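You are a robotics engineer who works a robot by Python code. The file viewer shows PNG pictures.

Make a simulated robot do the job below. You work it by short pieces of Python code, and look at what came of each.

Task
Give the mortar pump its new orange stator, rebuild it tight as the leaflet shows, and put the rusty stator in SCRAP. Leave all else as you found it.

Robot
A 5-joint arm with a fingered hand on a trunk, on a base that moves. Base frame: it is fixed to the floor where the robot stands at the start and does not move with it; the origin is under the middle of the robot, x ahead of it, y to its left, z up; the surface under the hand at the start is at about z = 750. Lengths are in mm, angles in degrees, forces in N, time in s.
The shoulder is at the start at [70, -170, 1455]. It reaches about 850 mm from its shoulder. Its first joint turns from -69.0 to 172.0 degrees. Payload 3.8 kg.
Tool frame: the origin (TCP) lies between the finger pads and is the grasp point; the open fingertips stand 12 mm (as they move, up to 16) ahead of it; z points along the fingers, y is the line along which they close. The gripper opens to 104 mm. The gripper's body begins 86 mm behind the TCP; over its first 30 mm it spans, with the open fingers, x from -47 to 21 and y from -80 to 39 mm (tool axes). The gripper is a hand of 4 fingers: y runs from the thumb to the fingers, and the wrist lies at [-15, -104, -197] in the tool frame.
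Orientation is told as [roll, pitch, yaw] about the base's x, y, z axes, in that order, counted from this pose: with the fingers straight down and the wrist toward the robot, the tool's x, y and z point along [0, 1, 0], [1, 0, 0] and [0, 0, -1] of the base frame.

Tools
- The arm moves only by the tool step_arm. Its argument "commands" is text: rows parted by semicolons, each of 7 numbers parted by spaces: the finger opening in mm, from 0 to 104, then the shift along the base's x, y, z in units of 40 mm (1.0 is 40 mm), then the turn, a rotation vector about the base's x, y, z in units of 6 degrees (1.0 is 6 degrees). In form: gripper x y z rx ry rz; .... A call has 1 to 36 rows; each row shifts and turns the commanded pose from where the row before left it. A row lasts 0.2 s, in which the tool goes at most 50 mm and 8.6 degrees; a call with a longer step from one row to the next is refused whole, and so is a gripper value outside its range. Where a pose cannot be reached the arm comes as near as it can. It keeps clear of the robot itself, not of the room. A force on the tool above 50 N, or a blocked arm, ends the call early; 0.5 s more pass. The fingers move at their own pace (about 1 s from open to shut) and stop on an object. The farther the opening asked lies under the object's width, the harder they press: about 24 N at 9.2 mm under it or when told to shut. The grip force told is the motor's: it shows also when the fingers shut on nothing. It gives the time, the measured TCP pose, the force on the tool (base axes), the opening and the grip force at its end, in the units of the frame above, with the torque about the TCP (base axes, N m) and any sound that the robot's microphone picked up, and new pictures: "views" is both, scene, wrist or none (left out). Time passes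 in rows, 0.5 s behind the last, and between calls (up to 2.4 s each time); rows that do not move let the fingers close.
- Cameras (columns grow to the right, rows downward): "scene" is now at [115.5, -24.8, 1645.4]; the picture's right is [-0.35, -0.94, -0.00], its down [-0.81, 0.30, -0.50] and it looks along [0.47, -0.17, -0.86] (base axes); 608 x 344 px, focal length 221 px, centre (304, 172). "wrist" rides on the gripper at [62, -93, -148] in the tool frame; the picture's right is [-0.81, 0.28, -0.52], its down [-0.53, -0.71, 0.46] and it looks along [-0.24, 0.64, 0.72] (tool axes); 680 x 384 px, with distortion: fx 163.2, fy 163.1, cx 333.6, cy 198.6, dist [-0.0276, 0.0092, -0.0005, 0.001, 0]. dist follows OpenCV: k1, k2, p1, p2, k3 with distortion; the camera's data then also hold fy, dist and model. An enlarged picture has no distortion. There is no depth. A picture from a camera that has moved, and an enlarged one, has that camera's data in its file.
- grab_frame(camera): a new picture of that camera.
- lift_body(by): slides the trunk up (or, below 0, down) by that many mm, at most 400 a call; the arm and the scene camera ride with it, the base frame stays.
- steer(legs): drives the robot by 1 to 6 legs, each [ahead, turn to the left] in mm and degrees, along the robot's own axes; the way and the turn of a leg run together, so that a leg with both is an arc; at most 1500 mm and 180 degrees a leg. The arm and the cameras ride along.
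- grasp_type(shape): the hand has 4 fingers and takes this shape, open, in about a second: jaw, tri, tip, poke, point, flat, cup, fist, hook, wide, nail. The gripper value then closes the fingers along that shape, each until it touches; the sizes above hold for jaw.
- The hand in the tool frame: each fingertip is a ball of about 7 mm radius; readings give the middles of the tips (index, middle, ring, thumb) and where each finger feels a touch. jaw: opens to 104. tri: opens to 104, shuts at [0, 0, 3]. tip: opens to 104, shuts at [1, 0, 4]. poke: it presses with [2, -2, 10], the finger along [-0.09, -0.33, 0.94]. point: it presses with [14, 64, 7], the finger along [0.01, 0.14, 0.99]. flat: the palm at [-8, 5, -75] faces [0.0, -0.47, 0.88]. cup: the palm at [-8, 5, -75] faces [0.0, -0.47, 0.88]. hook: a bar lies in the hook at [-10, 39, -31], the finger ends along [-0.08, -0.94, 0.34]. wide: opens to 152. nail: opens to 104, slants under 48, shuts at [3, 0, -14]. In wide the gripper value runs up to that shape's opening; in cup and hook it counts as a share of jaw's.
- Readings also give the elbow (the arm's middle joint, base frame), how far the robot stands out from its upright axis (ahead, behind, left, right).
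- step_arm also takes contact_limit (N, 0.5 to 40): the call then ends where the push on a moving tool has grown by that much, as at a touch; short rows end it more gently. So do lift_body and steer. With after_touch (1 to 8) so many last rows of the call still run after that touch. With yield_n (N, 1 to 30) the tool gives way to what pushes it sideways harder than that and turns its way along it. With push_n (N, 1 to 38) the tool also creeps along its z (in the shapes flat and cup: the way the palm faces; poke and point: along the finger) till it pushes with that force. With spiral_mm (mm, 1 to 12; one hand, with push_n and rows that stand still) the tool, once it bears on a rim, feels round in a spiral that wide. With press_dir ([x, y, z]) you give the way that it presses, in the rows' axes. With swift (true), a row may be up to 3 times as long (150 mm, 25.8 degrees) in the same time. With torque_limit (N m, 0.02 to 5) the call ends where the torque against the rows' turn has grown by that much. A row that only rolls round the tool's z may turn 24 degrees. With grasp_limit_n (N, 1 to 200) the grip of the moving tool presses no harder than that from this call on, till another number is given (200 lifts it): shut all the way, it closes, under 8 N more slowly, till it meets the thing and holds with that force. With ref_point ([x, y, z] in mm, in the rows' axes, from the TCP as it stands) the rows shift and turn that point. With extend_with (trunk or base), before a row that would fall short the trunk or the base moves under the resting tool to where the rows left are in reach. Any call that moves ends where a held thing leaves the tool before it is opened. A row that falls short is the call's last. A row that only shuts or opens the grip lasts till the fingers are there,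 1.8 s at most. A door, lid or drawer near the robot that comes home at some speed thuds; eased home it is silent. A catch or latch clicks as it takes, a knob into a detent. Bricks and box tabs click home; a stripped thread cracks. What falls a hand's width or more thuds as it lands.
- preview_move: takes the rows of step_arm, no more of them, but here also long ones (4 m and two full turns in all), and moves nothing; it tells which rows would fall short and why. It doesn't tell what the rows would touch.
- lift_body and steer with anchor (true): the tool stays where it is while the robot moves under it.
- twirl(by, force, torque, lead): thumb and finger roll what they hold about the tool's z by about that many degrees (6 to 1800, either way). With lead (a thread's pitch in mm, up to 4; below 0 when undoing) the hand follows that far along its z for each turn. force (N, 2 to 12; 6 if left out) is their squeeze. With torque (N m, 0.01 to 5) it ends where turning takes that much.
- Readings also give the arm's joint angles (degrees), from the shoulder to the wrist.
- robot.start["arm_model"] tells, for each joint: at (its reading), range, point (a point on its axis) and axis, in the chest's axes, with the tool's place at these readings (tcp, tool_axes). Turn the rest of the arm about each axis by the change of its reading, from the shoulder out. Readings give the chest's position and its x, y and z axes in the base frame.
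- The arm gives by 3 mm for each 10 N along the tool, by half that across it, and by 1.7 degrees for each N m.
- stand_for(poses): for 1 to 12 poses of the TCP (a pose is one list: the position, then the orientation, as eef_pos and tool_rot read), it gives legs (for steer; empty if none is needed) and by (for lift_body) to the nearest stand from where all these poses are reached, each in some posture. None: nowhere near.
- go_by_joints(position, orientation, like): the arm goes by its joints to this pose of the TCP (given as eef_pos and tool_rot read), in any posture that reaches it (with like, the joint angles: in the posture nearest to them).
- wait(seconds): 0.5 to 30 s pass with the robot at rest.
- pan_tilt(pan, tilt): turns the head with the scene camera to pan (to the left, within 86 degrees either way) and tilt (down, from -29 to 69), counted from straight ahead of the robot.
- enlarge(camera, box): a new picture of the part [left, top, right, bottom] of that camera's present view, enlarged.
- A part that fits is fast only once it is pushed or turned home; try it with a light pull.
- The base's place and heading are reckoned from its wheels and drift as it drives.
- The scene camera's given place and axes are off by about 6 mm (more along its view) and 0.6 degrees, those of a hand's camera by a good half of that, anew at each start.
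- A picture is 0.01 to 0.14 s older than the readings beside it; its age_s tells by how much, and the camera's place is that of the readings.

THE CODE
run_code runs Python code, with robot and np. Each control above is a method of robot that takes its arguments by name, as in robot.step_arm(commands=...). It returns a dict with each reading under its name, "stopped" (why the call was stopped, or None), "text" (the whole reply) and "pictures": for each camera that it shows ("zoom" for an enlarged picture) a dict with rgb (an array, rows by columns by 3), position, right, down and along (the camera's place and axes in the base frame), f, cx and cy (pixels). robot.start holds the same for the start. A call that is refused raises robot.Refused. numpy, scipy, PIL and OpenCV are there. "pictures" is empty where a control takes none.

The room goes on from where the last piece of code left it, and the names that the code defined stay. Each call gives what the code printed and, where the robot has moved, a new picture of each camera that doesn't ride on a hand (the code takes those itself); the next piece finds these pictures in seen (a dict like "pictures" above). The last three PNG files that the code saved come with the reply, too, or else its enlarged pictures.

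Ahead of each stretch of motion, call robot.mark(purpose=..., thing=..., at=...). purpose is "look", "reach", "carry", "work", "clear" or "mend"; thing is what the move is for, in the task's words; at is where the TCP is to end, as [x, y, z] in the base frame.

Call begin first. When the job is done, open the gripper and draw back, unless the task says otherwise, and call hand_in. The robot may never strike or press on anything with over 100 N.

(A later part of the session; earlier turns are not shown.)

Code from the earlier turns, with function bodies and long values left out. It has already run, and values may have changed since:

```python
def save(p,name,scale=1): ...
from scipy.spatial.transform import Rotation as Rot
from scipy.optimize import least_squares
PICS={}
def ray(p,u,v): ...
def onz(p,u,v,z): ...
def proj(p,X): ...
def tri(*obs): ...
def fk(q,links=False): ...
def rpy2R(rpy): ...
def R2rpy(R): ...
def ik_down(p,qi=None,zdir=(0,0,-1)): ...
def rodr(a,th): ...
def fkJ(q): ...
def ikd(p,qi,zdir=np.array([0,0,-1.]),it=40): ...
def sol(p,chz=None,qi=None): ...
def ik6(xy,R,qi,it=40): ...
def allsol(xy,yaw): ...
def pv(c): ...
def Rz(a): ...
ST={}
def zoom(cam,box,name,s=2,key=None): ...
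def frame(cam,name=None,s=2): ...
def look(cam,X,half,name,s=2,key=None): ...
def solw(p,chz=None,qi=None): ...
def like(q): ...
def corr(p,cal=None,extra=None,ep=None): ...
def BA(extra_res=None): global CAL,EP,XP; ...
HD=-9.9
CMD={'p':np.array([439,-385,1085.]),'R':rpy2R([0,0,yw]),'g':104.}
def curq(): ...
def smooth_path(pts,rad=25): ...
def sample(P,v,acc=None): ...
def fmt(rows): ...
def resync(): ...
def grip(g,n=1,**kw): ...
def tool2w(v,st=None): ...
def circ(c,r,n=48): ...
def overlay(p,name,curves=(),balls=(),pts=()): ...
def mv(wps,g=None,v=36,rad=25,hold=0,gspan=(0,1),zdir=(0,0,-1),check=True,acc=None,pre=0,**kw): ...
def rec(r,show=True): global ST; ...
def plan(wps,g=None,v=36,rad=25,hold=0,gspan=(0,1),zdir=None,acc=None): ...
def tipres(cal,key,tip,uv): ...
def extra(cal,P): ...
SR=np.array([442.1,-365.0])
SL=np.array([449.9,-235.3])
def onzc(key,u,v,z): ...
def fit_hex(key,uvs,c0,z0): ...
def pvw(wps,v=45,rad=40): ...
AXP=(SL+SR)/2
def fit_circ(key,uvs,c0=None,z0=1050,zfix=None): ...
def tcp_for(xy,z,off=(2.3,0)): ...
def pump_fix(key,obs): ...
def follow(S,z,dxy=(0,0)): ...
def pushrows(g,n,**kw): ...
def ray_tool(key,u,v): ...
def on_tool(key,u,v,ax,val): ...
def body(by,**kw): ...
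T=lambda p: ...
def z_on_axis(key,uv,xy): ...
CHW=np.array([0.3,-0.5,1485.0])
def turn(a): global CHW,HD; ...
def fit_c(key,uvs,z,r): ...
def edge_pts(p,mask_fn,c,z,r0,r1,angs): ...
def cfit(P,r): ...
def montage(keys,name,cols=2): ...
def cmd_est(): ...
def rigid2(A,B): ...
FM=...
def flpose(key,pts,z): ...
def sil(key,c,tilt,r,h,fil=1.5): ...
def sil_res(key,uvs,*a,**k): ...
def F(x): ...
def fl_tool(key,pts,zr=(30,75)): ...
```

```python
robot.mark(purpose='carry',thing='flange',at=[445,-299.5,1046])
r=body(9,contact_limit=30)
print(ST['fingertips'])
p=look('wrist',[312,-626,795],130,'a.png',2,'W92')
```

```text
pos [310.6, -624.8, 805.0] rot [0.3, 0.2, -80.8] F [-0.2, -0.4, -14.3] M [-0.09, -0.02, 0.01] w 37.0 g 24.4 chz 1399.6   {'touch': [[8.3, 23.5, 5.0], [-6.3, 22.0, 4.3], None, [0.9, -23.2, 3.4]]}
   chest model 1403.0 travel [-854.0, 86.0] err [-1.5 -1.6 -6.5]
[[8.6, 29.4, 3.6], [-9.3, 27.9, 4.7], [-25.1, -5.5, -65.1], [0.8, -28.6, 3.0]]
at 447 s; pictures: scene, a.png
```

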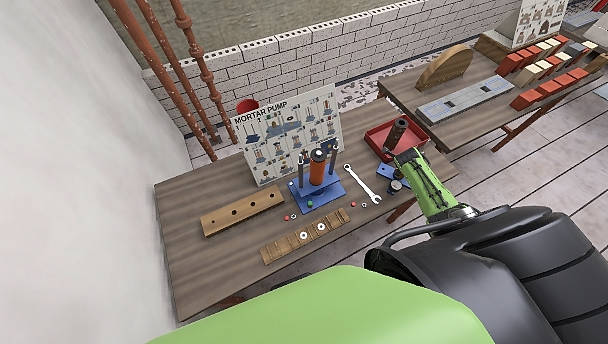

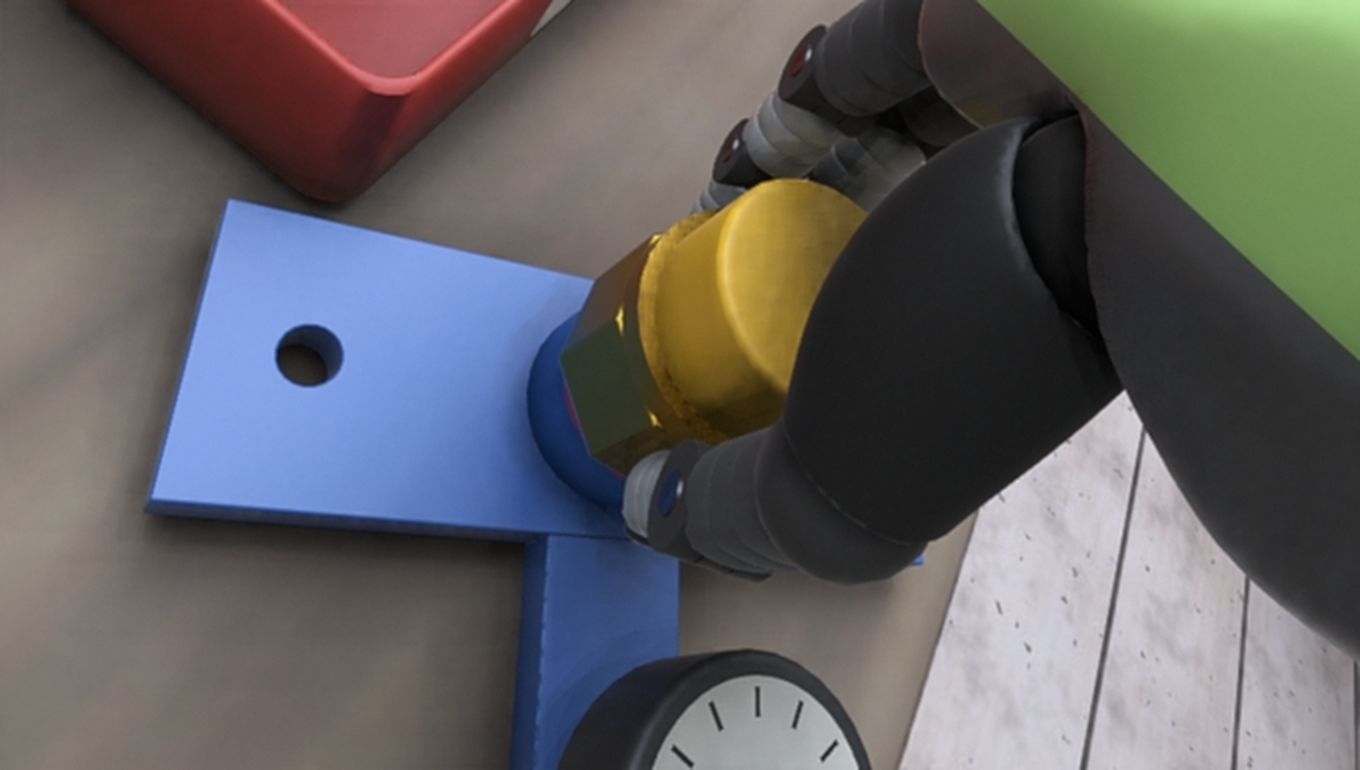

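```python
r=body(61,contact_limit=30)
print(ST['fingertips'])
p=look('wrist',np.array(ST['eef_pos'])-[0,0,15],150,'a.png',2,'W93')
```

```text
pos [309.9, -627.1, 870.9] rot [0.0, -0.4, -81.2] F [0.2, 1.2, -14.2] M [-0.15, -0.06, -0.01] w 36.8 g 23.8 chz 1461.2   {'touch': [[8.2, 23.9, 3.4], [-7.3, 22.6, 4.1], None, [0.8, -24.7, 2.9]]}
   chest model 1464.0 travel [-915.0, 25.0] err [-2.2 -3.9 -1.6]
[[8.5, 28.7, 4.4], [-9.2, 27.7, 3.7], [-25.1, -5.5, -65.1], [0.8, -28.6, 3.0]]
at 451 s; pictures: scene, a.png
```

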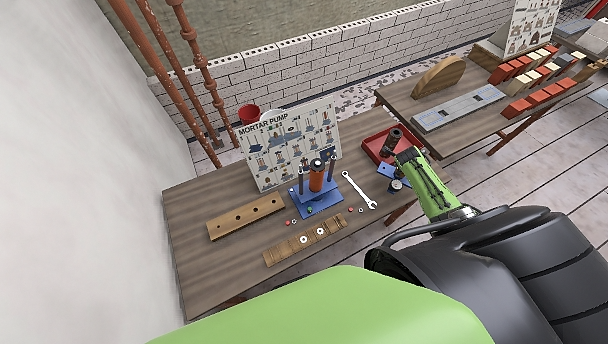

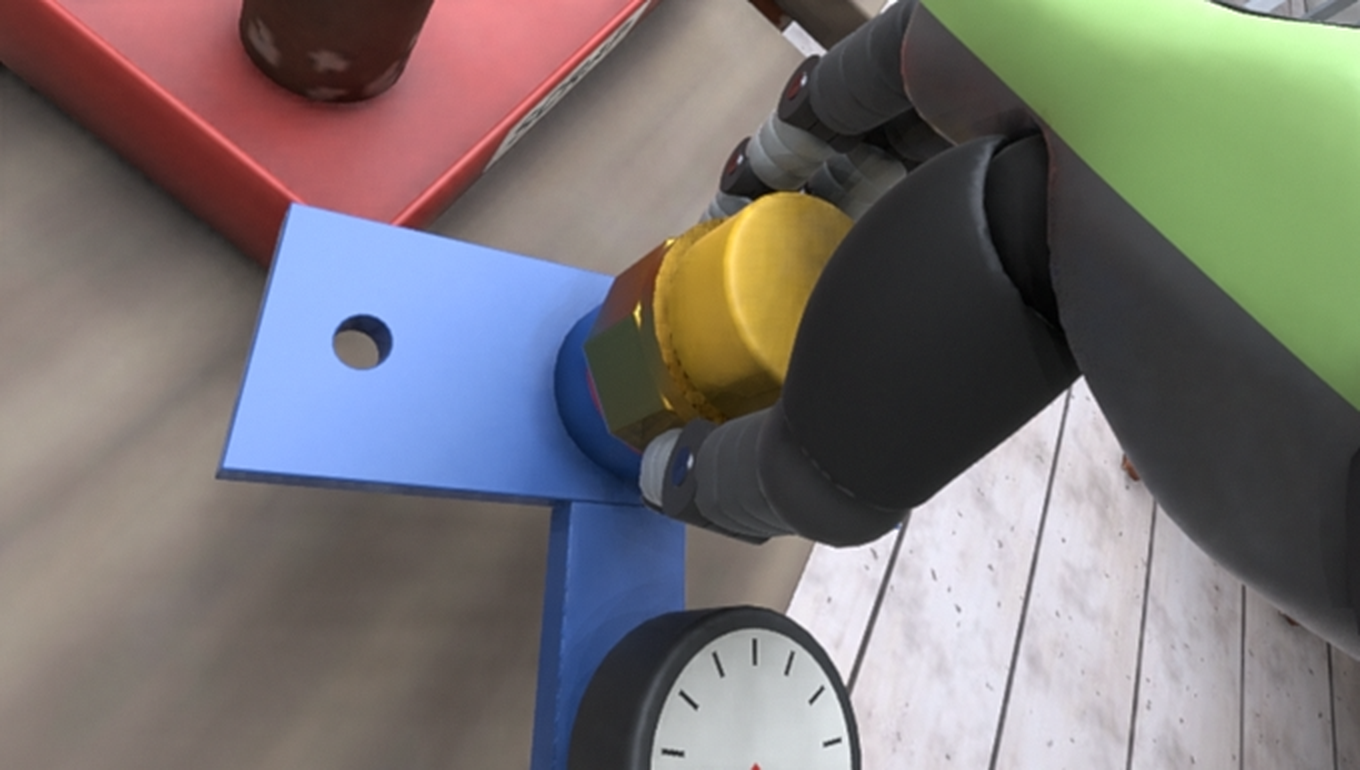

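```python
z=zoom('wrist',[130,150,500,359],'a.png',2,'W94')
p=look('scene',np.array(ST['eef_pos'])-[0,0,30],150,'b.png',2,'S94')
```

```text
at 451 s; pictures: a.png, b.png
```

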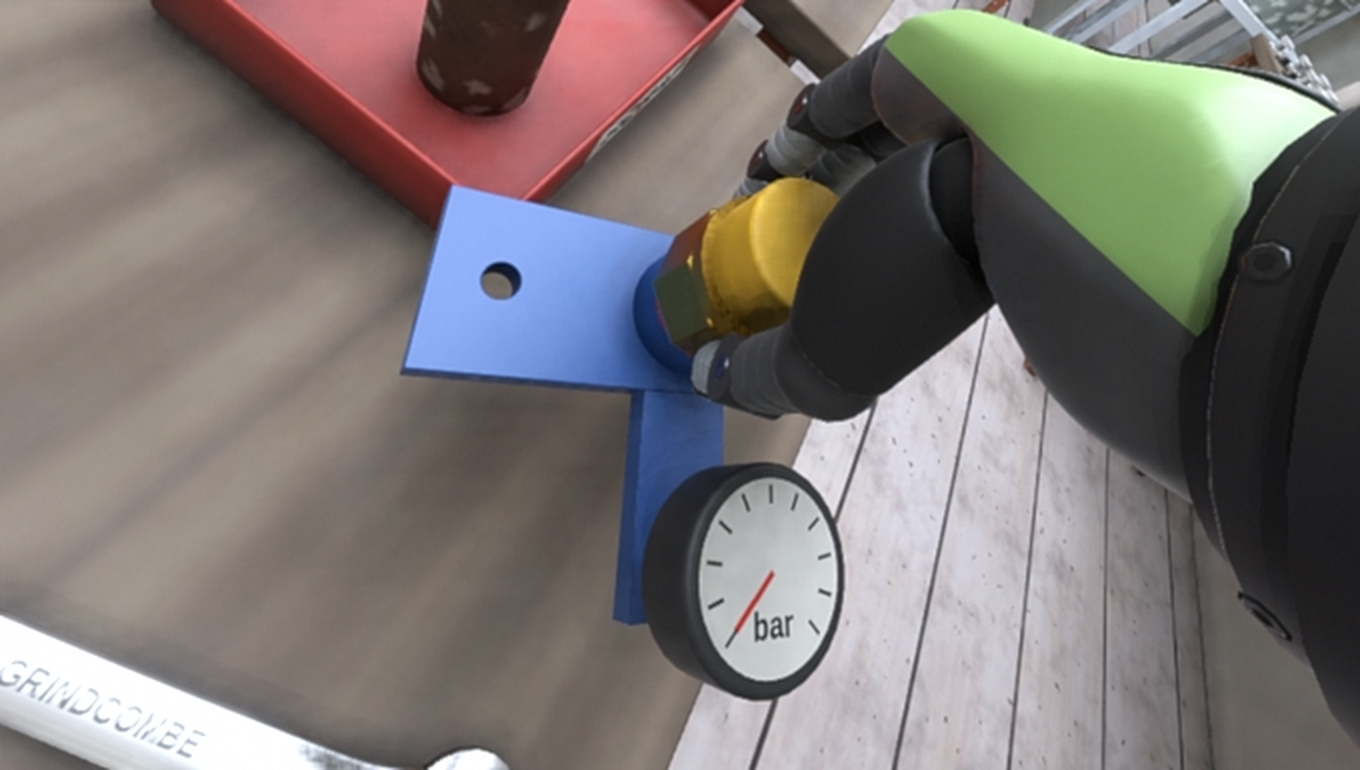

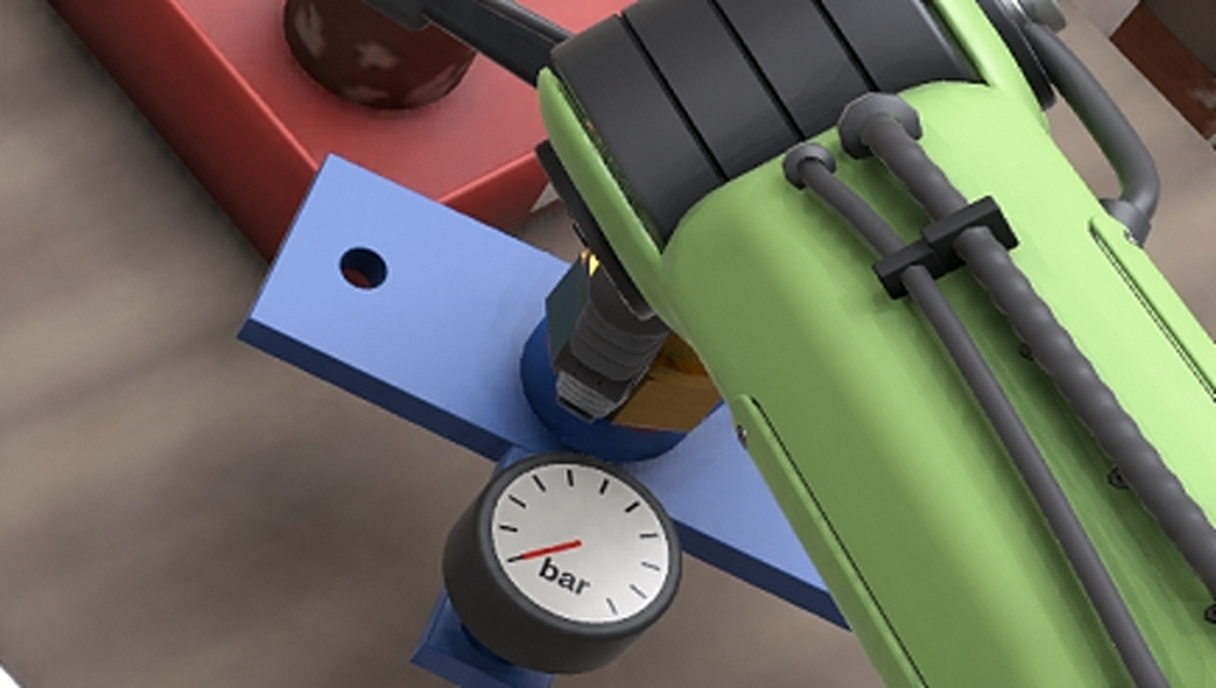

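```python
F3={k:np.r_[v,0] for k,v in FM.items()}
F3.update(nearLb=np.array([-27.7,85,-12]),nearRb=np.array([-27.7,-85,-12]),endL=np.array([-90,15,0]),endLb=np.array([-90,15,-12]),hub=np.array([-75.2,0,50.2]),tabLb=np.array([-27.7,15,-12]))
def pnp(obs,x0,freeS=True):
    def f(x):
        R=Rot.from_euler('xyz',x[3:6],degrees=True).as_matrix();o=[]
        for key,pts in obs.items():
            P=np.array([F3[n] for n in pts])@R.T+x[:3]+(x[6:9] if key[0]=='S' else 0)
            q=corr(PICS[key]);dist=np.linalg.norm(P-q['position'],axis=1)[:,None]
            o.append(((np.atleast_2d(proj(q,P))-np.array(list(pts.values())))/(q['f']*q['s'])*dist).ravel())
        return np.r_[np.concatenate(o)/0.25,x[6:9]/1.0]
    s=least_squares(f,np.r_[x0,0,0,0]);return s.x,np.abs(s.fun[:-3]).max()*0.25
print('bench',pnp({'W80':{'farL':(339,254),'nearL':(275,492),'farR':(909,334),'holeL':(399,373),'tabL':(586,506),'tabR':(698,510),'hub':(705,728)},'S80':{'farL':(305,204),'nearL':(224,372),'farR':(959,504),'holeL':(339,319),'holeR':(847,554),'hub':(554,592)}},[308,-622,762,0,0,-60]))
obs={'W93':{'farL':(291,203),'nearL':(222,468),'holeL':(362,342),'tabL':(571,500),'nearLb':(216,477)},'W94':{'farL':(452,185),'nearL':(405,368),'holeL':(501,281),'hub':(772,574),'endL':(631,625),'endLb':(613,619)},
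     'S94':{'farL':(328,153),'nearL':(248,319),'holeL':(364,268),'hub':(580,543),'endL':(423,647),'nearLb':(236,338)}}
x,e=pnp(obs,[310,-627,830,0,0,-60]);print(x,e)
Rf=Rot.from_euler('xyz',x[3:6],degrees=True).as_matrix();Rt=rpy2R(ST['tool_rot'])
print('normal',Rf[:,2],'in tool: centre',Rt.T@(x[:3]-ST['eef_pos']),'normal',Rt.T@Rf[:,2])
x2,e=pnp({k:v for k,v in obs.items() if k[0]=='W'},[310,-627,830,0,0,-60]);print(x2,e)
print('W40',pnp({'W40':{'farL':(321,152),'nearL':(243,477),'holeL':(410,320),'tabL':(661,509),'nearLb':(232,485)}},[446,-300,1060,0,0,-3]))
```

```text
bench (array([ 307.8, -621.9,  762.4,   -0.1,   -0.2,  -60. ,   -1.5,   -1.4,    0.5]), np.float64(0.6166091514142096))
[ 313.5 -629.9  832.9    1.4   -3.6  -60.    -0.9    0.8    0.3] 1.0835872065874486
normal [-0.1  0.   1. ] in tool: centre [ 3.1  3.  38. ] normal [-0. -0. -1.]
[ 313.5 -629.9  833.6    0.4   -3.2  -60.2    0.     0.     0. ] 0.887716729115485
W40 (array([ 448.2, -297.3, 1064.5,    3.2,   -3.9,   -3.3,    0. ,    0. ,    0. ]), np.float64(0.46267239168595253))
at 451 s; pictures: none, as the robot has not moved
```

```python
np.set_printoptions(precision=2,suppress=True)
xm=(x+x2)/2;Rf=Rot.from_euler('xyz',xm[3:6],degrees=True).as_matrix()
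Rtf=Rt.T@Rf;ptf=Rt.T@(xm[:3]-ST['eef_pos'])
Rdes=Rz(-3.44)@Rtf.T;ZD=Rdes[:,2];print(R2rpy(Rdes),ZD,ptf)
def solz(p,zd,chz=None,qi=None):
    c=CHW.copy()
    if chz is not None:c[2]=chz
    q=solw(p,chz)[0] if qi is None else qi
    q,e,_,_=ikd(Rz(-HD)@(np.array(p)-c),q,Rz(-HD)@zd);R=Rz(HD)@fkJ(q)[1];return q,e,R
for zf in (1050,1055,1060,1065,1070,1080):
    t=np.r_[AXP,zf]-Rdes@ptf
    q,e,R=solz(t,ZD);print(zf,t,q,round(e,2),'flange ypr',Rot.from_matrix(R@Rtf).as_euler('xyz',degrees=True))
```

```text
[ -2.1    2.47 -24.61] [-0.05 -0.02 -1.  ] [ 3.14  3.03 37.67]
1050 [ 444.   -301.17 1087.86] [  9.35   9.31 119.1  -95.19  12.86] 0.0 flange ypr [ 0.12  0.04 -1.23]
1055 [ 444.   -301.17 1092.86] [  9.84   9.35 119.64 -96.22  12.9 ] 0.0 flange ypr [ 0.11  0.04 -1.35]
1060 [ 444.   -301.17 1097.86] [ 10.35   9.4  120.16 -97.26  12.94] 0.0 flange ypr [ 0.11  0.03 -1.48]
1065 [ 444.   -301.17 1102.86] [ 10.86   9.44 120.66 -98.29  12.98] 0.0 flange ypr [ 0.1   0.03 -1.6 ]
1070 [ 444.   -301.17 1107.86] [ 11.4    9.48 121.16 -99.33  13.  ] 0.0 flange ypr [ 0.09  0.03 -1.71]
1080 [ 444.   -301.17 1117.86] [  12.51    9.55  122.1  -101.4    13.04] 0.0 flange ypr [ 0.08  0.03 -1.94]
at 451 s; pictures: none, as the robot has not moved
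```

```python
print([(j['range']) for j in robot.start['arm_model']['joints']] if isinstance(robot.start['arm_model'],dict) and 'joints' in robot.start['arm_model'] else robot.start['arm_model'])
for roll,pitch in ((0,0),(0.9,0),(0.9,-1),(0.9,-2),(0,-2),(1.5,0),(1.5,-1),(2,-1),(-1,0)):
    Rd=Rot.from_euler('xyz',[roll,pitch,-3.44],degrees=True).as_matrix()@Rtf.T
    out=[]
    for zf in (1050,1070,1090,1110):
        t=np.r_[AXP,zf]-Rd@ptf;q,e,R=solz(t,Rd[:,2]);out.append(Rot.from_matrix(R@Rtf).as_euler('xyz',degrees=True)[2])
    print(roll,pitch,np.round(out,2),q)
```

```text
{'at': [-53.0, 96.26, 0.0, 95.89, 0.0, -5.9, 96.26], 'range': [[-66.0, 170.0], [-23.0, 147.0], [0.0, 0.0], [2.0, 144.0], [0.0, 0.0], [-115.0, 115.0], [-172.0, 172.0]], 'point': [[70.0, -100.0, 0.1], [70.0, -169.1, 0.1], [78.8, -270.4, 6.8], [117.4, -506.7, -1.2], [175.3, -526.7, -74.3], [288.9, -507.1, -228.8], [322.0, -507.1, -272.7]], 'axis': [[0.0, -1.0, 0.0003], [-0.6019, 0.0002, 0.7986], [0.0, 0.0, 0.0], [0.7938, 0.1092, 0.5983], [0.0, 0.0, 0.0], [0.7938, 0.1092, 0.5983], [0.6019, -0.0003, -0.7986]], 'slides': [False, False, False, False, False, False, False], 'tcp': [393.4, -492.2, -426.0], 'tool_axes': [[0.0, 1.0, -0.0003], [1.0, 0.0, 0.0001], [0.0001, -0.0003, -1.0]]}
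0 0 [-1.23 -1.71 -2.17 -2.58] [  16.18    9.74  124.57 -107.58   13.03]
0.9 0 [-2.82 -3.32 -3.78 -4.2 ] [  16.31    9.93  124.42 -107.93   14.83]
0.9 -1 [-3.02 -3.54 -4.02 -4.47] [  15.55   10.09  125.15 -106.98   15.44]
0.9 -2 [-3.21 -3.74 -4.25 -4.72] [  14.78   10.25  125.86 -106.     16.05]
0 -2 [-1.6  -2.13 -2.63 -3.09] [  14.64   10.06  126.01 -105.62   14.24]
1.5 0 [-3.89 -4.39 -4.86 -5.28] [  16.41   10.05  124.31 -108.19   16.02]
1.5 -1 [-4.1  -4.62 -5.1  -5.55] [  15.65   10.21  125.04 -107.24   16.64]
2 -1 [-4.99 -5.52 -6.01 -6.46] [  15.73   10.31  124.94 -107.47   17.64]
-1 0 [ 0.53  0.05 -0.39 -0.8 ] [  16.06    9.52  124.73 -107.22   11.04]
at 451 s; pictures: none, as the robot has not moved
```

```python
from scipy.optimize import brentq
def fl_goal(xy,zf,yaw=-3.44,pitch=0,sag=(1.6,-2.3,-1.3)):
    def g(roll,ret=False):
        Rd=Rot.from_euler('xyz',[roll,pitch,yaw],degrees=True).as_matrix()@Rtf.T
        t=np.r_[xy,zf]-Rd@ptf-np.array(sag);q,e,R=solz(t,Rd[:,2])
        if ret: return t,Rd[:,2]
        return Rot.from_matrix(R@Rtf).as_euler('xyz',degrees=True)[2]-yaw
    ro=brentq(g,-2,4);return (*g(ro,True),ro)
t,zd,ro=fl_goal(AXP,1062);print(t,zd,ro)
W=[[340,-605,950],[420,-520,1085],[440,-380,1108],t]
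rows,poses=plan(W,None,24,70,0,(0,1),zd,6);print(len(rows),robot.preview_move(commands=fmt(rows))['text'])
r=mv(W,v=24,rad=70,acc=6,zdir=zd,hold=2)
print(ST['fingertips'])
p=look('wrist',[446,-285,1045],150,'a.png',2,'W95')
p=look('scene',[446,-300,1040],140,'b.png',2,'S95')
z=zoom('wrist',[130,150,500,359],'c.png',2,'W96')
```

```text
[ 442.35 -299.72 1101.12] [-0.05  0.01 -1.  ] 1.2882959366061142
23 every row is in reach
fingertips at the last pose, as now bent (base frame): [[471.0, -304.0, 1094.0], [463.0, -319.0, 1094.0], [430.0, -321.0, 1165.0], [417.0, -288.0, 1098.0]]
pos [444.9, -300.1, 1099.4] rot [-0.7, 2.9, -24.8] F [0.6, -0.9, -15.7] M [-0.08, -0.19, -0.01] w 36.1 g 24.2 chz 1461.4   {'mean force': [0.1, 0.38, -15.15], 'touch': [[8.1, 24.1, 4.1], [-6.7, 22.1, 4.0], None, [0.7, -22.9, 3.0]]}
   rows 25 err [ 2.55 -0.38 -1.72] [ 0.2  -0.04 -0.24]
[[9.8, 28.8, 3.8], [-9.2, 27.7, 3.7], [-25.6, -3.2, -66.2], [0.8, -28.1, 3.3]]
at 456 s; pictures: scene, a.png, b.png, c.png
```

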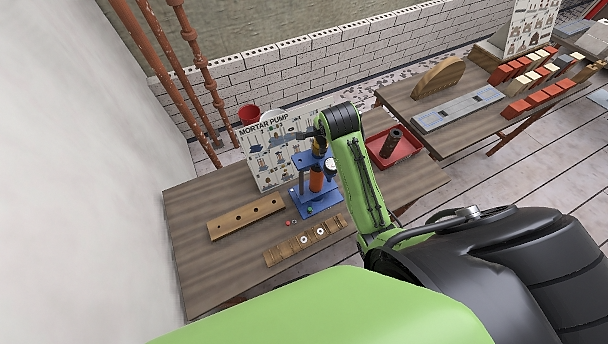

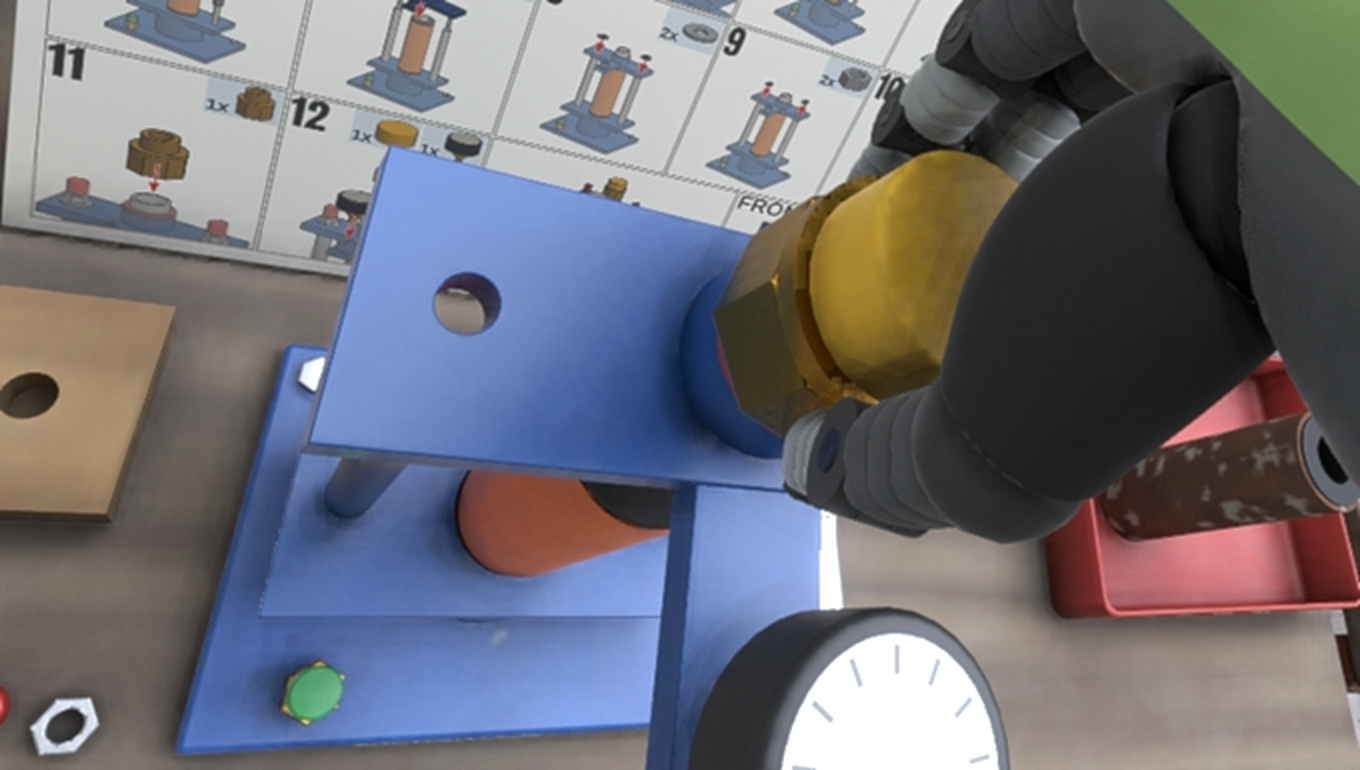

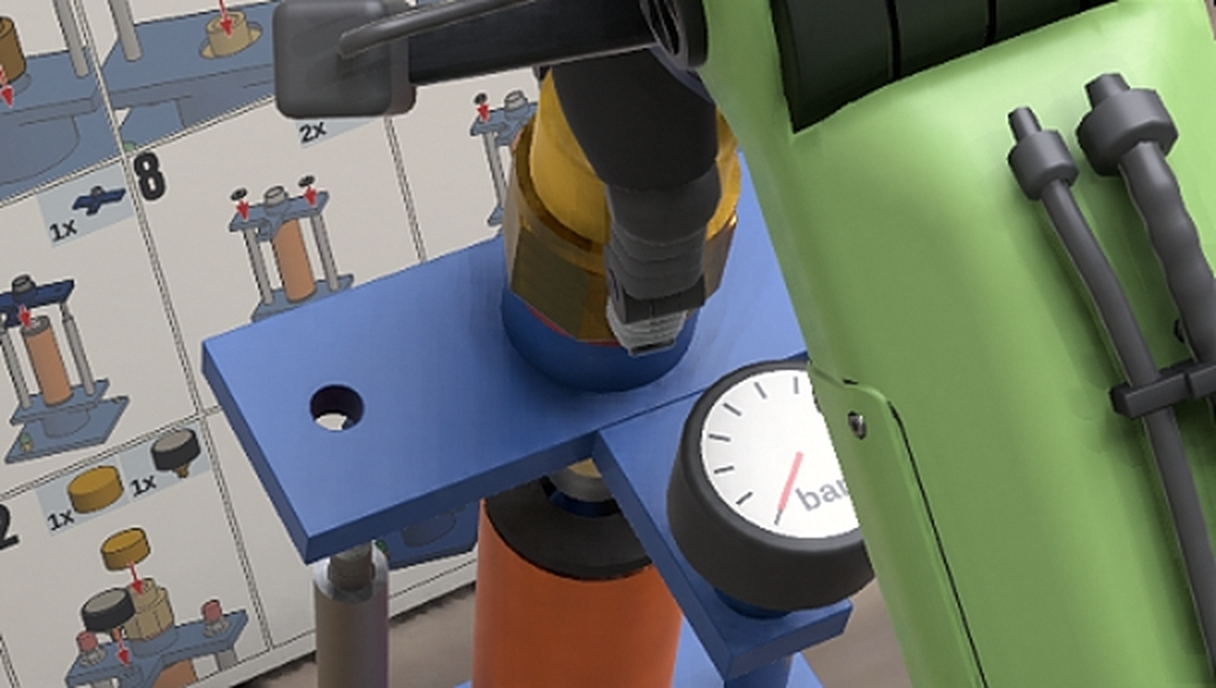

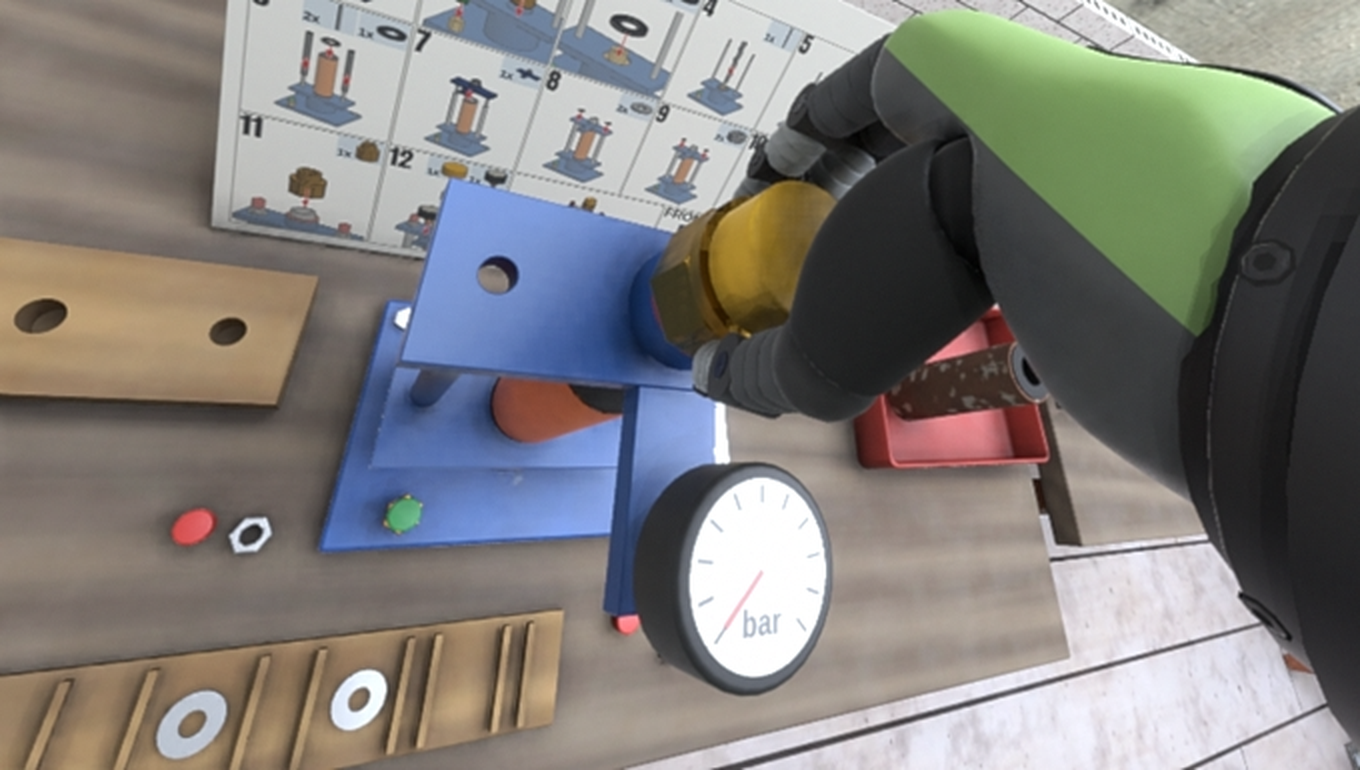

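```python
obs={'W95':{'farL':(388,147),'nearL':(310,442),'holeL':(467,304),'tabL':(697,484),'nearLb':(302,451)},'W96':{'farL':(449,179),'nearL':(401,361),'holeL':(497,275),'hub':(761,573),'endL':(619,615),'endLb':(603,610)},
     'S95':{'farL':(203,342),'nearL':(307,540),'holeL':(337,408),'hub':(801,454),'endL':(731,657),'nearLb':(305,563),'tabL':(597,431)}}
x,e=pnp(obs,[446,-300,1060,0,0,-3]);print(x,e)
x2,e=pnp({k:v for k,v in obs.items() if k[0]=='W'},[446,-300,1060,0,0,-3]);print(x2,e)
for n,uv in (('mNL',(259,616)),('green',(313,692)),('bNL',(178,749))): print(n,onzc('W95',*uv,XP[n][2])-XP[n])
print('stator foot',fit_c('W95',[(456,512),(470,556),(520,578)],822,27),'gasket top',fit_c('W95',[(582,484),(605,513),(660,528)],992,27))
print('W40: ',[ (n,onzc('W40',*uv,XP[n][2])-XP[n]) for n,uv in (('mNL',(176,692)),)],fit_c('W40',[(391,570),(405,615),(455,638)],822,27),fit_c('W40',[(524,510),(550,552),(610,571)],992,27))
print('W38: ',[ (n,onzc('W38',*uv,XP[n][2])-XP[n]) for n,uv in (('mNL',(176,682)),)],fit_c('W38',[(398,565),(415,610),(462,630)],822,27))
print(pnp({'W38':{'farL':(313,222),'nearL':(246,515),'nearR':(1002,558),'holeL':(396,371),'tabL':(632,539)}},[446,-300,1003,0,0,-3]))
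p=look('scene',[448,-255,1020],70,'b.png',2,'S96')
```

```text
[ 447.21 -298.13 1058.55    2.85   -1.92   -4.2    -0.53    0.31    0.49] 0.8830888801479099
[ 447.24 -298.13 1059.23    1.81   -1.61   -4.28    0.      0.      0.  ] 0.9027037333015604
mNL [-0.51  0.26  0.  ]
green [-0.17  0.71  0.  ]
bNL [ 0.02 -0.12  0.  ]
stator foot (array([ 443.74, -299.85]), 0.01) gasket top (array([ 444.94, -297.38]), 0.34)
W40:  [('mNL', array([-0.53, -0.47,  0.  ]))] (array([ 445.58, -300.52]), 0.18) (array([ 445.8 , -298.26]), 0.48)
W38:  [('mNL', array([ 1.47, -0.69,  0.  ]))] (array([ 446.81, -300.34]), 0.32)
(array([ 446.95, -300.46, 1004.81,   -0.02,   -0.88,   -3.15,    0.  ,    0.  ,    0.  ]), np.float64(0.36551552031682255))
at 456 s; pictures: b.png
```

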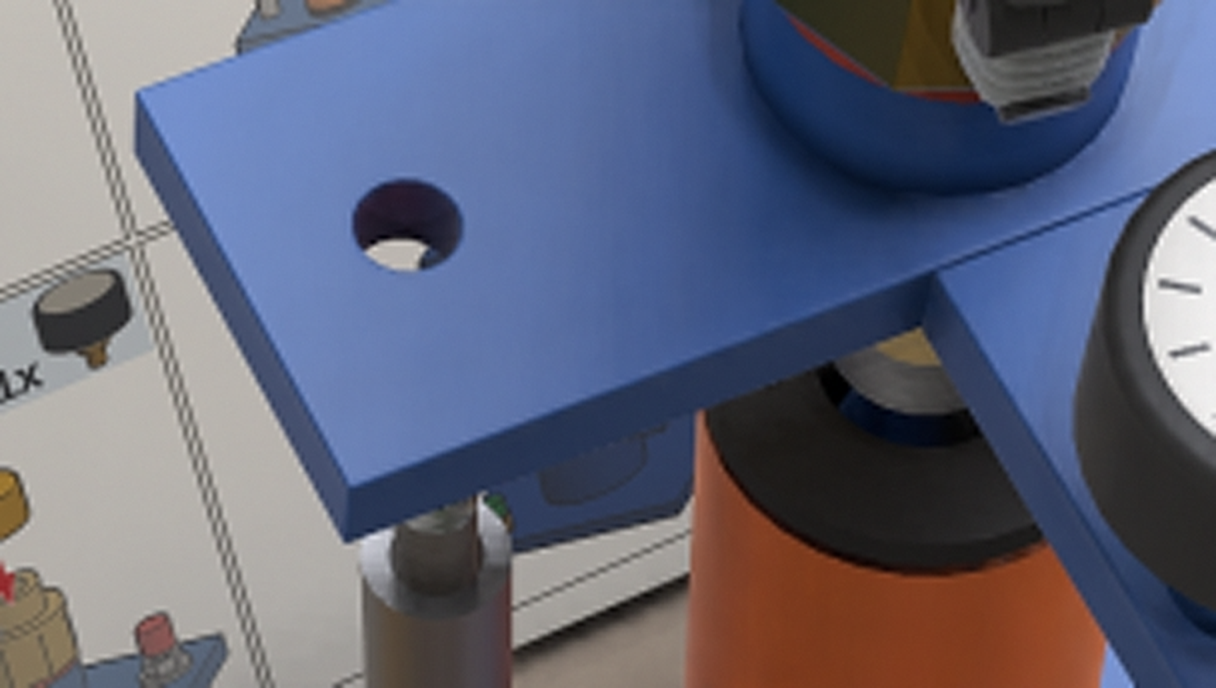

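```python
a=fit_c('S96',[(360,565),(385,602),(436,615),(490,598),(512,560)],991.7,9.2);print('sleeve',a,a[0]-SL[:2])
b=fit_c('S96',[(720,455),(790,535),(860,566),(940,575),(1020,562)],988,27);print('gasket',b,b[0]-AXP)
print('S81 sleeveL',fit_c('S81',[(190,522),(210,560),(246,571),(285,558),(303,520)],991.7,9.2),'sleeveR',fit_c('S81',[(899,215),(915,247),(955,259),(995,245),(1011,212)],991.7,9.2),'gasket',fit_c('S81',[(446,420),(490,492),(550,527),(620,536),(720,503)],988,27))
print('S81 stud tops',onzc('S81',244,394,1030.5),onzc('S81',982,78,1030.5),'rotor',onzc('S81',612,334,1003))
obs['S96']={'farL':(137,93),'nearL':(349,488),'holeL':(408,226),'nearLb':(344,541),'tabL':(936,274),'tabLb':(922,324)}
x,e=pnp(obs,[446,-300,1060,0,0,-3]);print(x,e)
x3,e=pnp({k:v for k,v in obs.items() if k[0]=='S'},[446,-300,1060,0,0,-3]);print(x3,e)
def holes(x):
    R=Rot.from_euler('xyz',x[3:6],degrees=True).as_matrix();return x[:3]+R@[0,65,-12],x[:3]+R@[0,-65,-12]
for xx in (x,x2,x3): hl,hr=holes(xx);print(hl-np.r_[SL[:2],1030.5],hr-np.r_[SR[:2],1030.5])
```

```text
sleeve (array([ 451.  , -235.56]), 0.12) [ 1.1  -0.26]
gasket (array([ 443.61, -299.48]), 0.11) [-2.39  0.67]
S81 sleeveL (array([ 450.29, -235.32]), 0.14) sleeveR (array([ 443.1 , -365.56]), 0.25) gasket (array([ 443.78, -299.1 ]), 0.1)
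S81 stud tops [ 450.21 -235.22 1030.5 ] [ 443.01 -365.47 1030.5 ] rotor [ 445.4  -299.89 1003.  ]
[ 447.17 -298.15 1058.54    2.85   -1.89   -4.25   -0.65    0.3     0.81] 0.7820474164287573
[ 445.6  -297.54 1060.44    2.92   -1.82   -4.54    0.     -0.     -0.  ] 0.6988838062916809
[ 2.41  2.47 19.28] [ 0.8   2.67 12.83]
[ 2.5   2.31 18.79] [ 0.72  2.43 14.69]
[ 1.16  3.06 21.27] [-1.1   3.31 14.66]
at 456 s; pictures: none, as the robot has not moved
```

```python
def fl_adjust(d,dyaw,dpitch=0):
    """shift flange-bottom centre by d and yaw it by dyaw, using roll"""
    R0=CMD['R'];b=np.array([3,3,51.]);c0=CMD['p']+R0@b;y0=Rot.from_matrix(R0@Rtf).as_euler('xyz',degrees=True)[2]
    def g(ro,ret=False):
        Rd=Rz(dyaw)@Rot.from_rotvec(np.radians([ro,dpitch,0])).as_matrix()@R0
        t=c0+d-Rd@b;q,e,R=solz(t,Rd[:,2])
        if ret:return t,Rd[:,2]
        return Rot.from_matrix(R@Rtf).as_euler('xyz',degrees=True)[2]-y0-dyaw
    ro=brentq(g,-3,3);print('roll change',round(ro,2));return g(ro,True)
t,zd=fl_adjust(np.array([-0.95,-2.55,-9.5]),0.85,0.8);print(t,zd,CMD['p'])
r=mv([t],v=4,acc=3,zdir=zd,hold=2)
p=look('wrist',[446,-285,1035],150,'a.png',2,'W97')
p=look('scene',[448,-255,1020],70,'b.png',2,'S97')
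z=zoom('wrist',[130,150,500,359],'c.png',2,'W98')
```

```text
roll change -0.49
[ 442.13 -301.84 1091.65] [-0.07 -0.   -1.  ] [ 442.35 -299.72 1101.12]
pos [441.3, -303.1, 1090.0] rot [-1.5, 3.6, -23.8] F [-1.2, -0.2, -15.1] M [-0.08, -0.19, 0.02] w 36.1 g 24.2 chz 1461.4   {'mean force': [0.17, 0.27, -15.3], 'touch': [[7.2, 25.4, 4.3], [-6.7, 23.5, 3.7], None, [0.3, -23.4, 2.5]]}
   rows 5 err [-0.83 -1.26 -1.65] [ 0.17  0.14 -0.05]
at 458 s; pictures: scene, a.png, b.png, c.png
```

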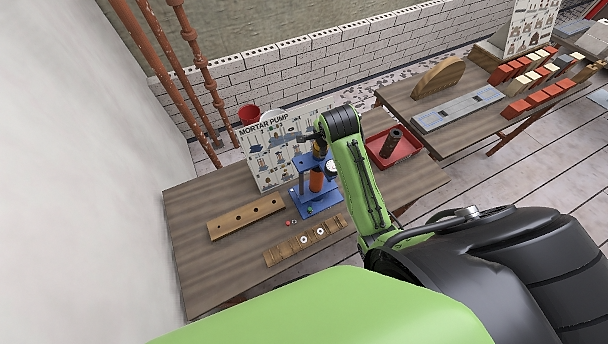

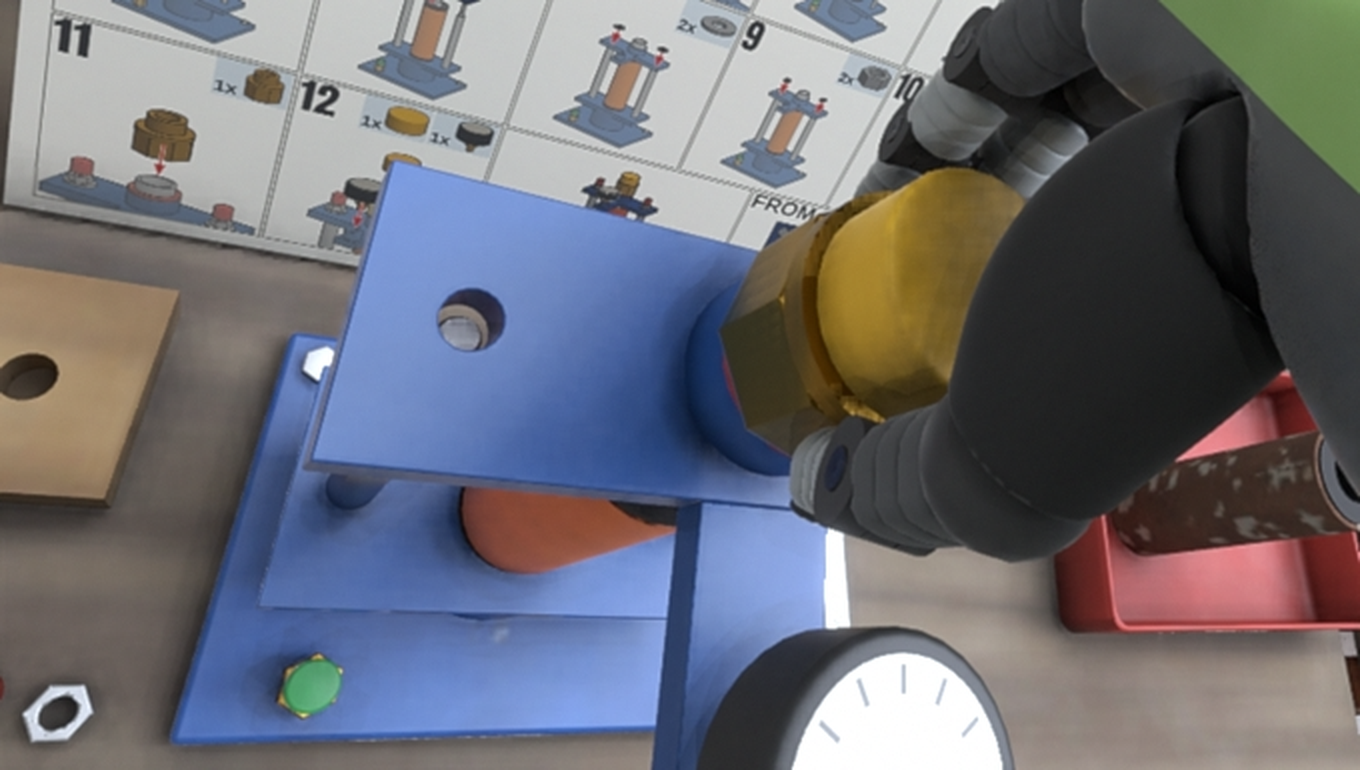

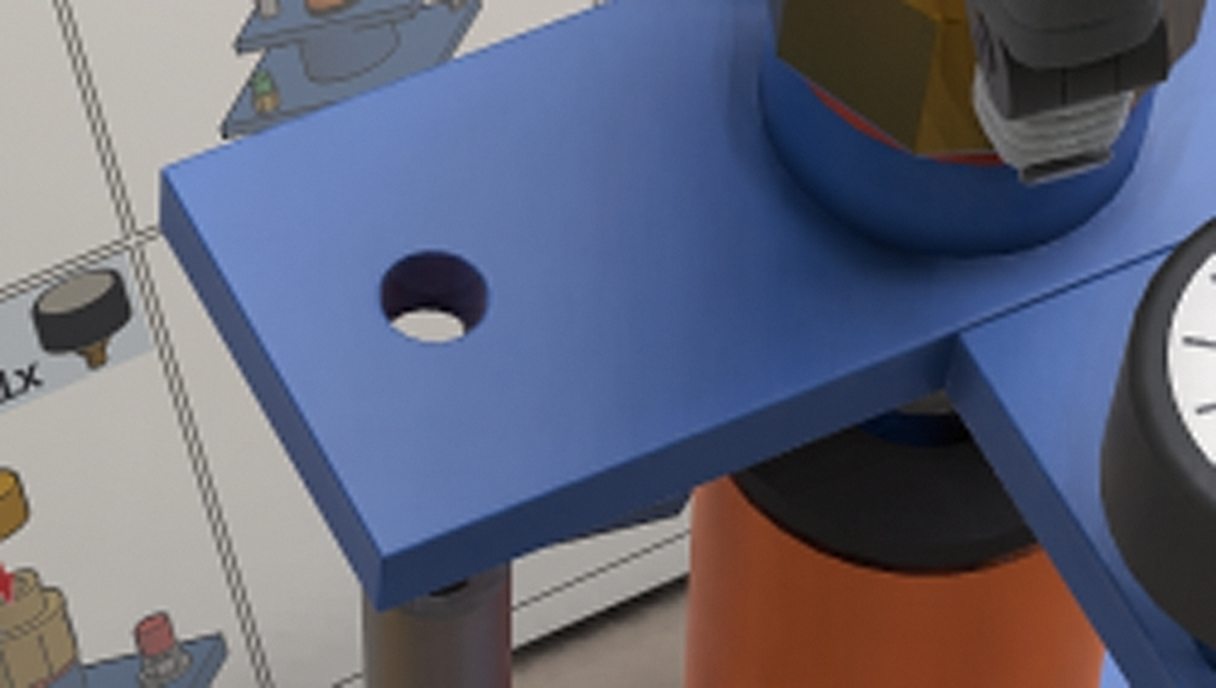

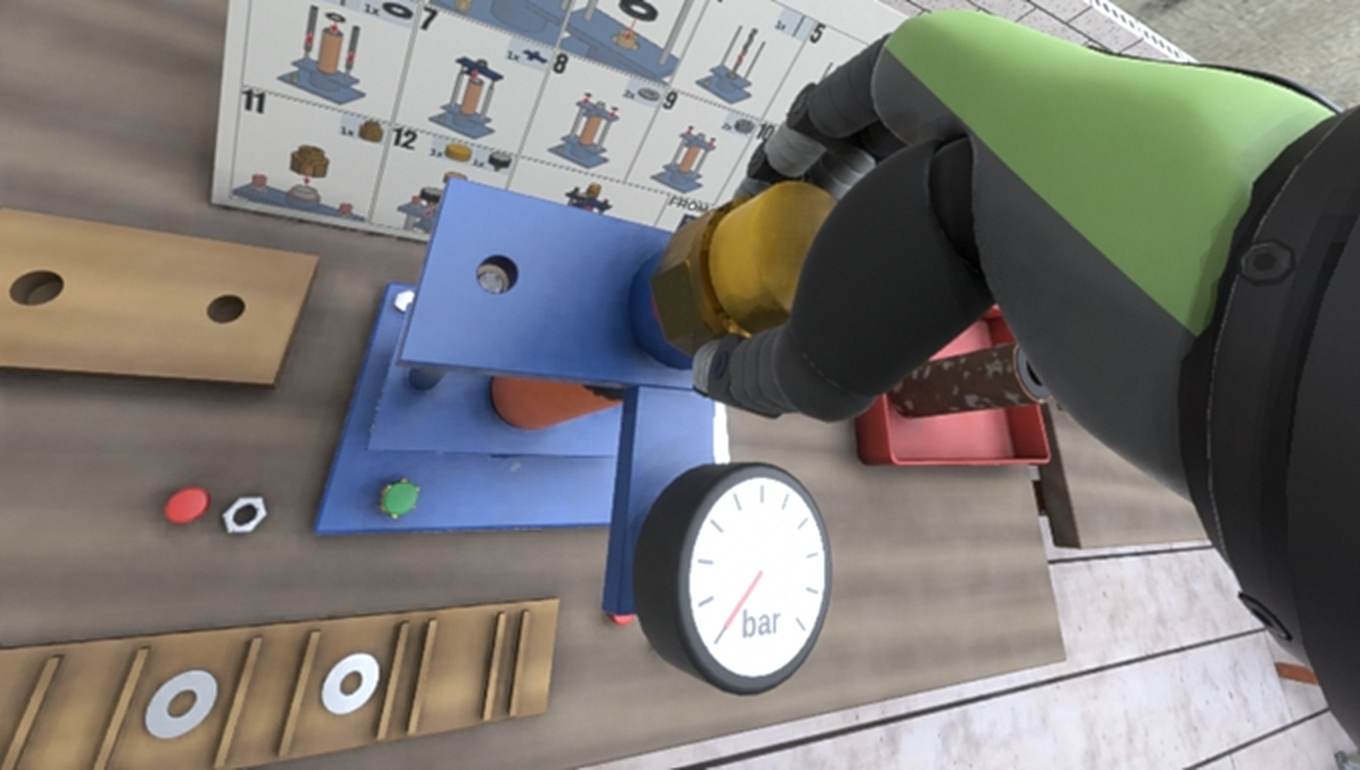

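```python
obs={'W97':{'farL':(393,162),'nearL':(312,459),'holeL':(471,319),'tabL':(701,502),'nearLb':(304,468)},'W98':{'farL':(449,178),'nearL':(401,360),'holeL':(497,274),'hub':(761,573),'endL':(619,615),'endLb':(603,610)},
     'S97':{'farL':(162,171),'nearL':(385,557),'holeL':(434,297),'nearLb':(379,611),'tabL':(960,335),'tabLb':(946,385)}}
x,e=pnp(obs,[446,-300,1050,0,0,-3]);print(x,e)
x2,e=pnp({k:v for k,v in obs.items() if k[0]=='W'},[446,-300,1050,0,0,-3]);print(x2,e)
x3,e=pnp({k:v for k,v in obs.items() if k[0]=='S'},[446,-300,1050,0,0,-3]);print(x3,e)
for xx in (x,x2,x3): hl,hr=holes(xx);print(hl-np.r_[SL[:2],1030.5],hr-np.r_[SR[:2],1030.5])
for n,uv in (('mNL',(259,606)),('green',(311,685)),('bNL',(171,741))): print(n,onzc('W97',*uv,XP[n][2])-XP[n])
print('gasket S97',fit_c('S97',[(760,512),(790,535),(860,566),(940,575),(1020,560)],988,27))
p=look('wrist',[449.9,-235.3,1042],22,'a.png',2,'W99')
```

```text
[ 443.87 -298.99 1050.23    2.22   -0.64   -3.33   -0.68    0.06    0.38] 0.9120806813944953
[ 443.93 -298.98 1050.89    1.42   -0.62   -3.35    0.      0.      0.  ] 0.9632310993975525
[ 441.27 -297.77 1053.07    3.38   -0.19   -3.24    0.      0.     -0.  ] 0.6272684351784372
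[-2.13  1.61 10.26] [-1.81  1.62  5.22]
[-2.04  1.48 10.01] [-1.81  1.44  6.78]
[-4.9   3.02 14.43] [-4.4   3.15  6.76]
mNL [-0.4  -0.13  0.  ]
green [-0.06  0.65  0.  ]
bNL [-0.42  0.25  0.  ]
gasket S97 (array([ 443.69, -299.21]), 0.05)
at 458 s; pictures: a.png
```

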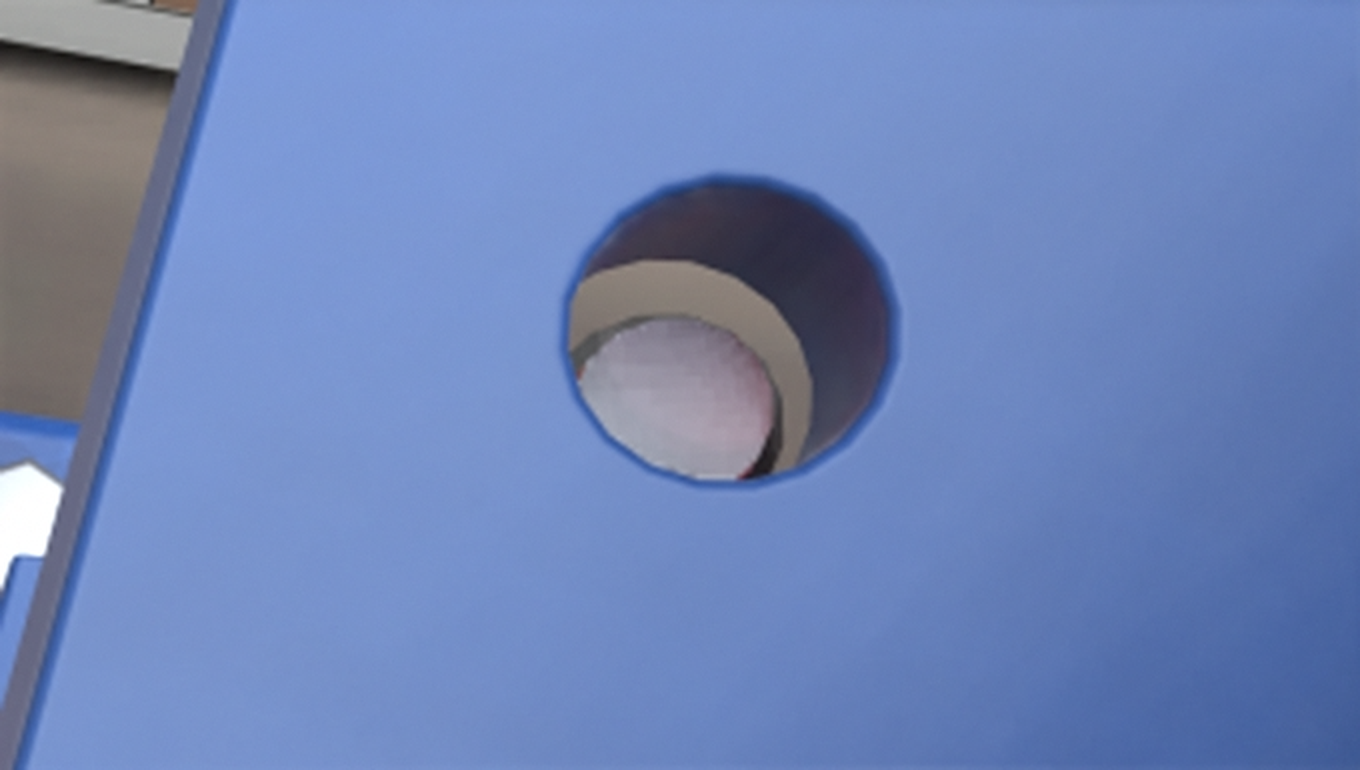

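```python
st=fit_c('W99',[(581,375),(615,333),(680,317),(745,345),(773,410),(750,468)],1030.5,4.0);print('stud',st,fit_circ('W99',[(581,375),(615,333),(680,317),(745,345),(773,410),(750,468)],zfix=1030.5))
for zt in (1051.5,1052.5,1053.5):
    a=fit_circ('W99',[(565,330),(730,176),(897,325),(735,486),(615,220),(850,220),(850,440)],zfix=zt)
    b=fit_circ('W99',[(590,275),(665,260),(750,285),(800,345),(812,400),(800,462)],zfix=zt-12)
    print(zt,a,b)
```

```text
stud (array([ 450.65, -235.38]), 0.05) (array([   4.03,  450.62, -235.37]), np.float64(0.05))
1051.5 (array([   6.15,  448.18, -234.3 ]), np.float64(0.06)) (array([   6.03,  448.29, -233.52]), np.float64(0.04))
1052.5 (array([   6.12,  447.88, -234.16]), np.float64(0.06)) (array([   6.  ,  448.02, -233.39]), np.float64(0.04))
1053.5 (array([   6.09,  447.59, -234.01]), np.float64(0.06)) (array([   5.97,  447.74, -233.25]), np.float64(0.04))
at 458 s; pictures: none, as the robot has not moved
```

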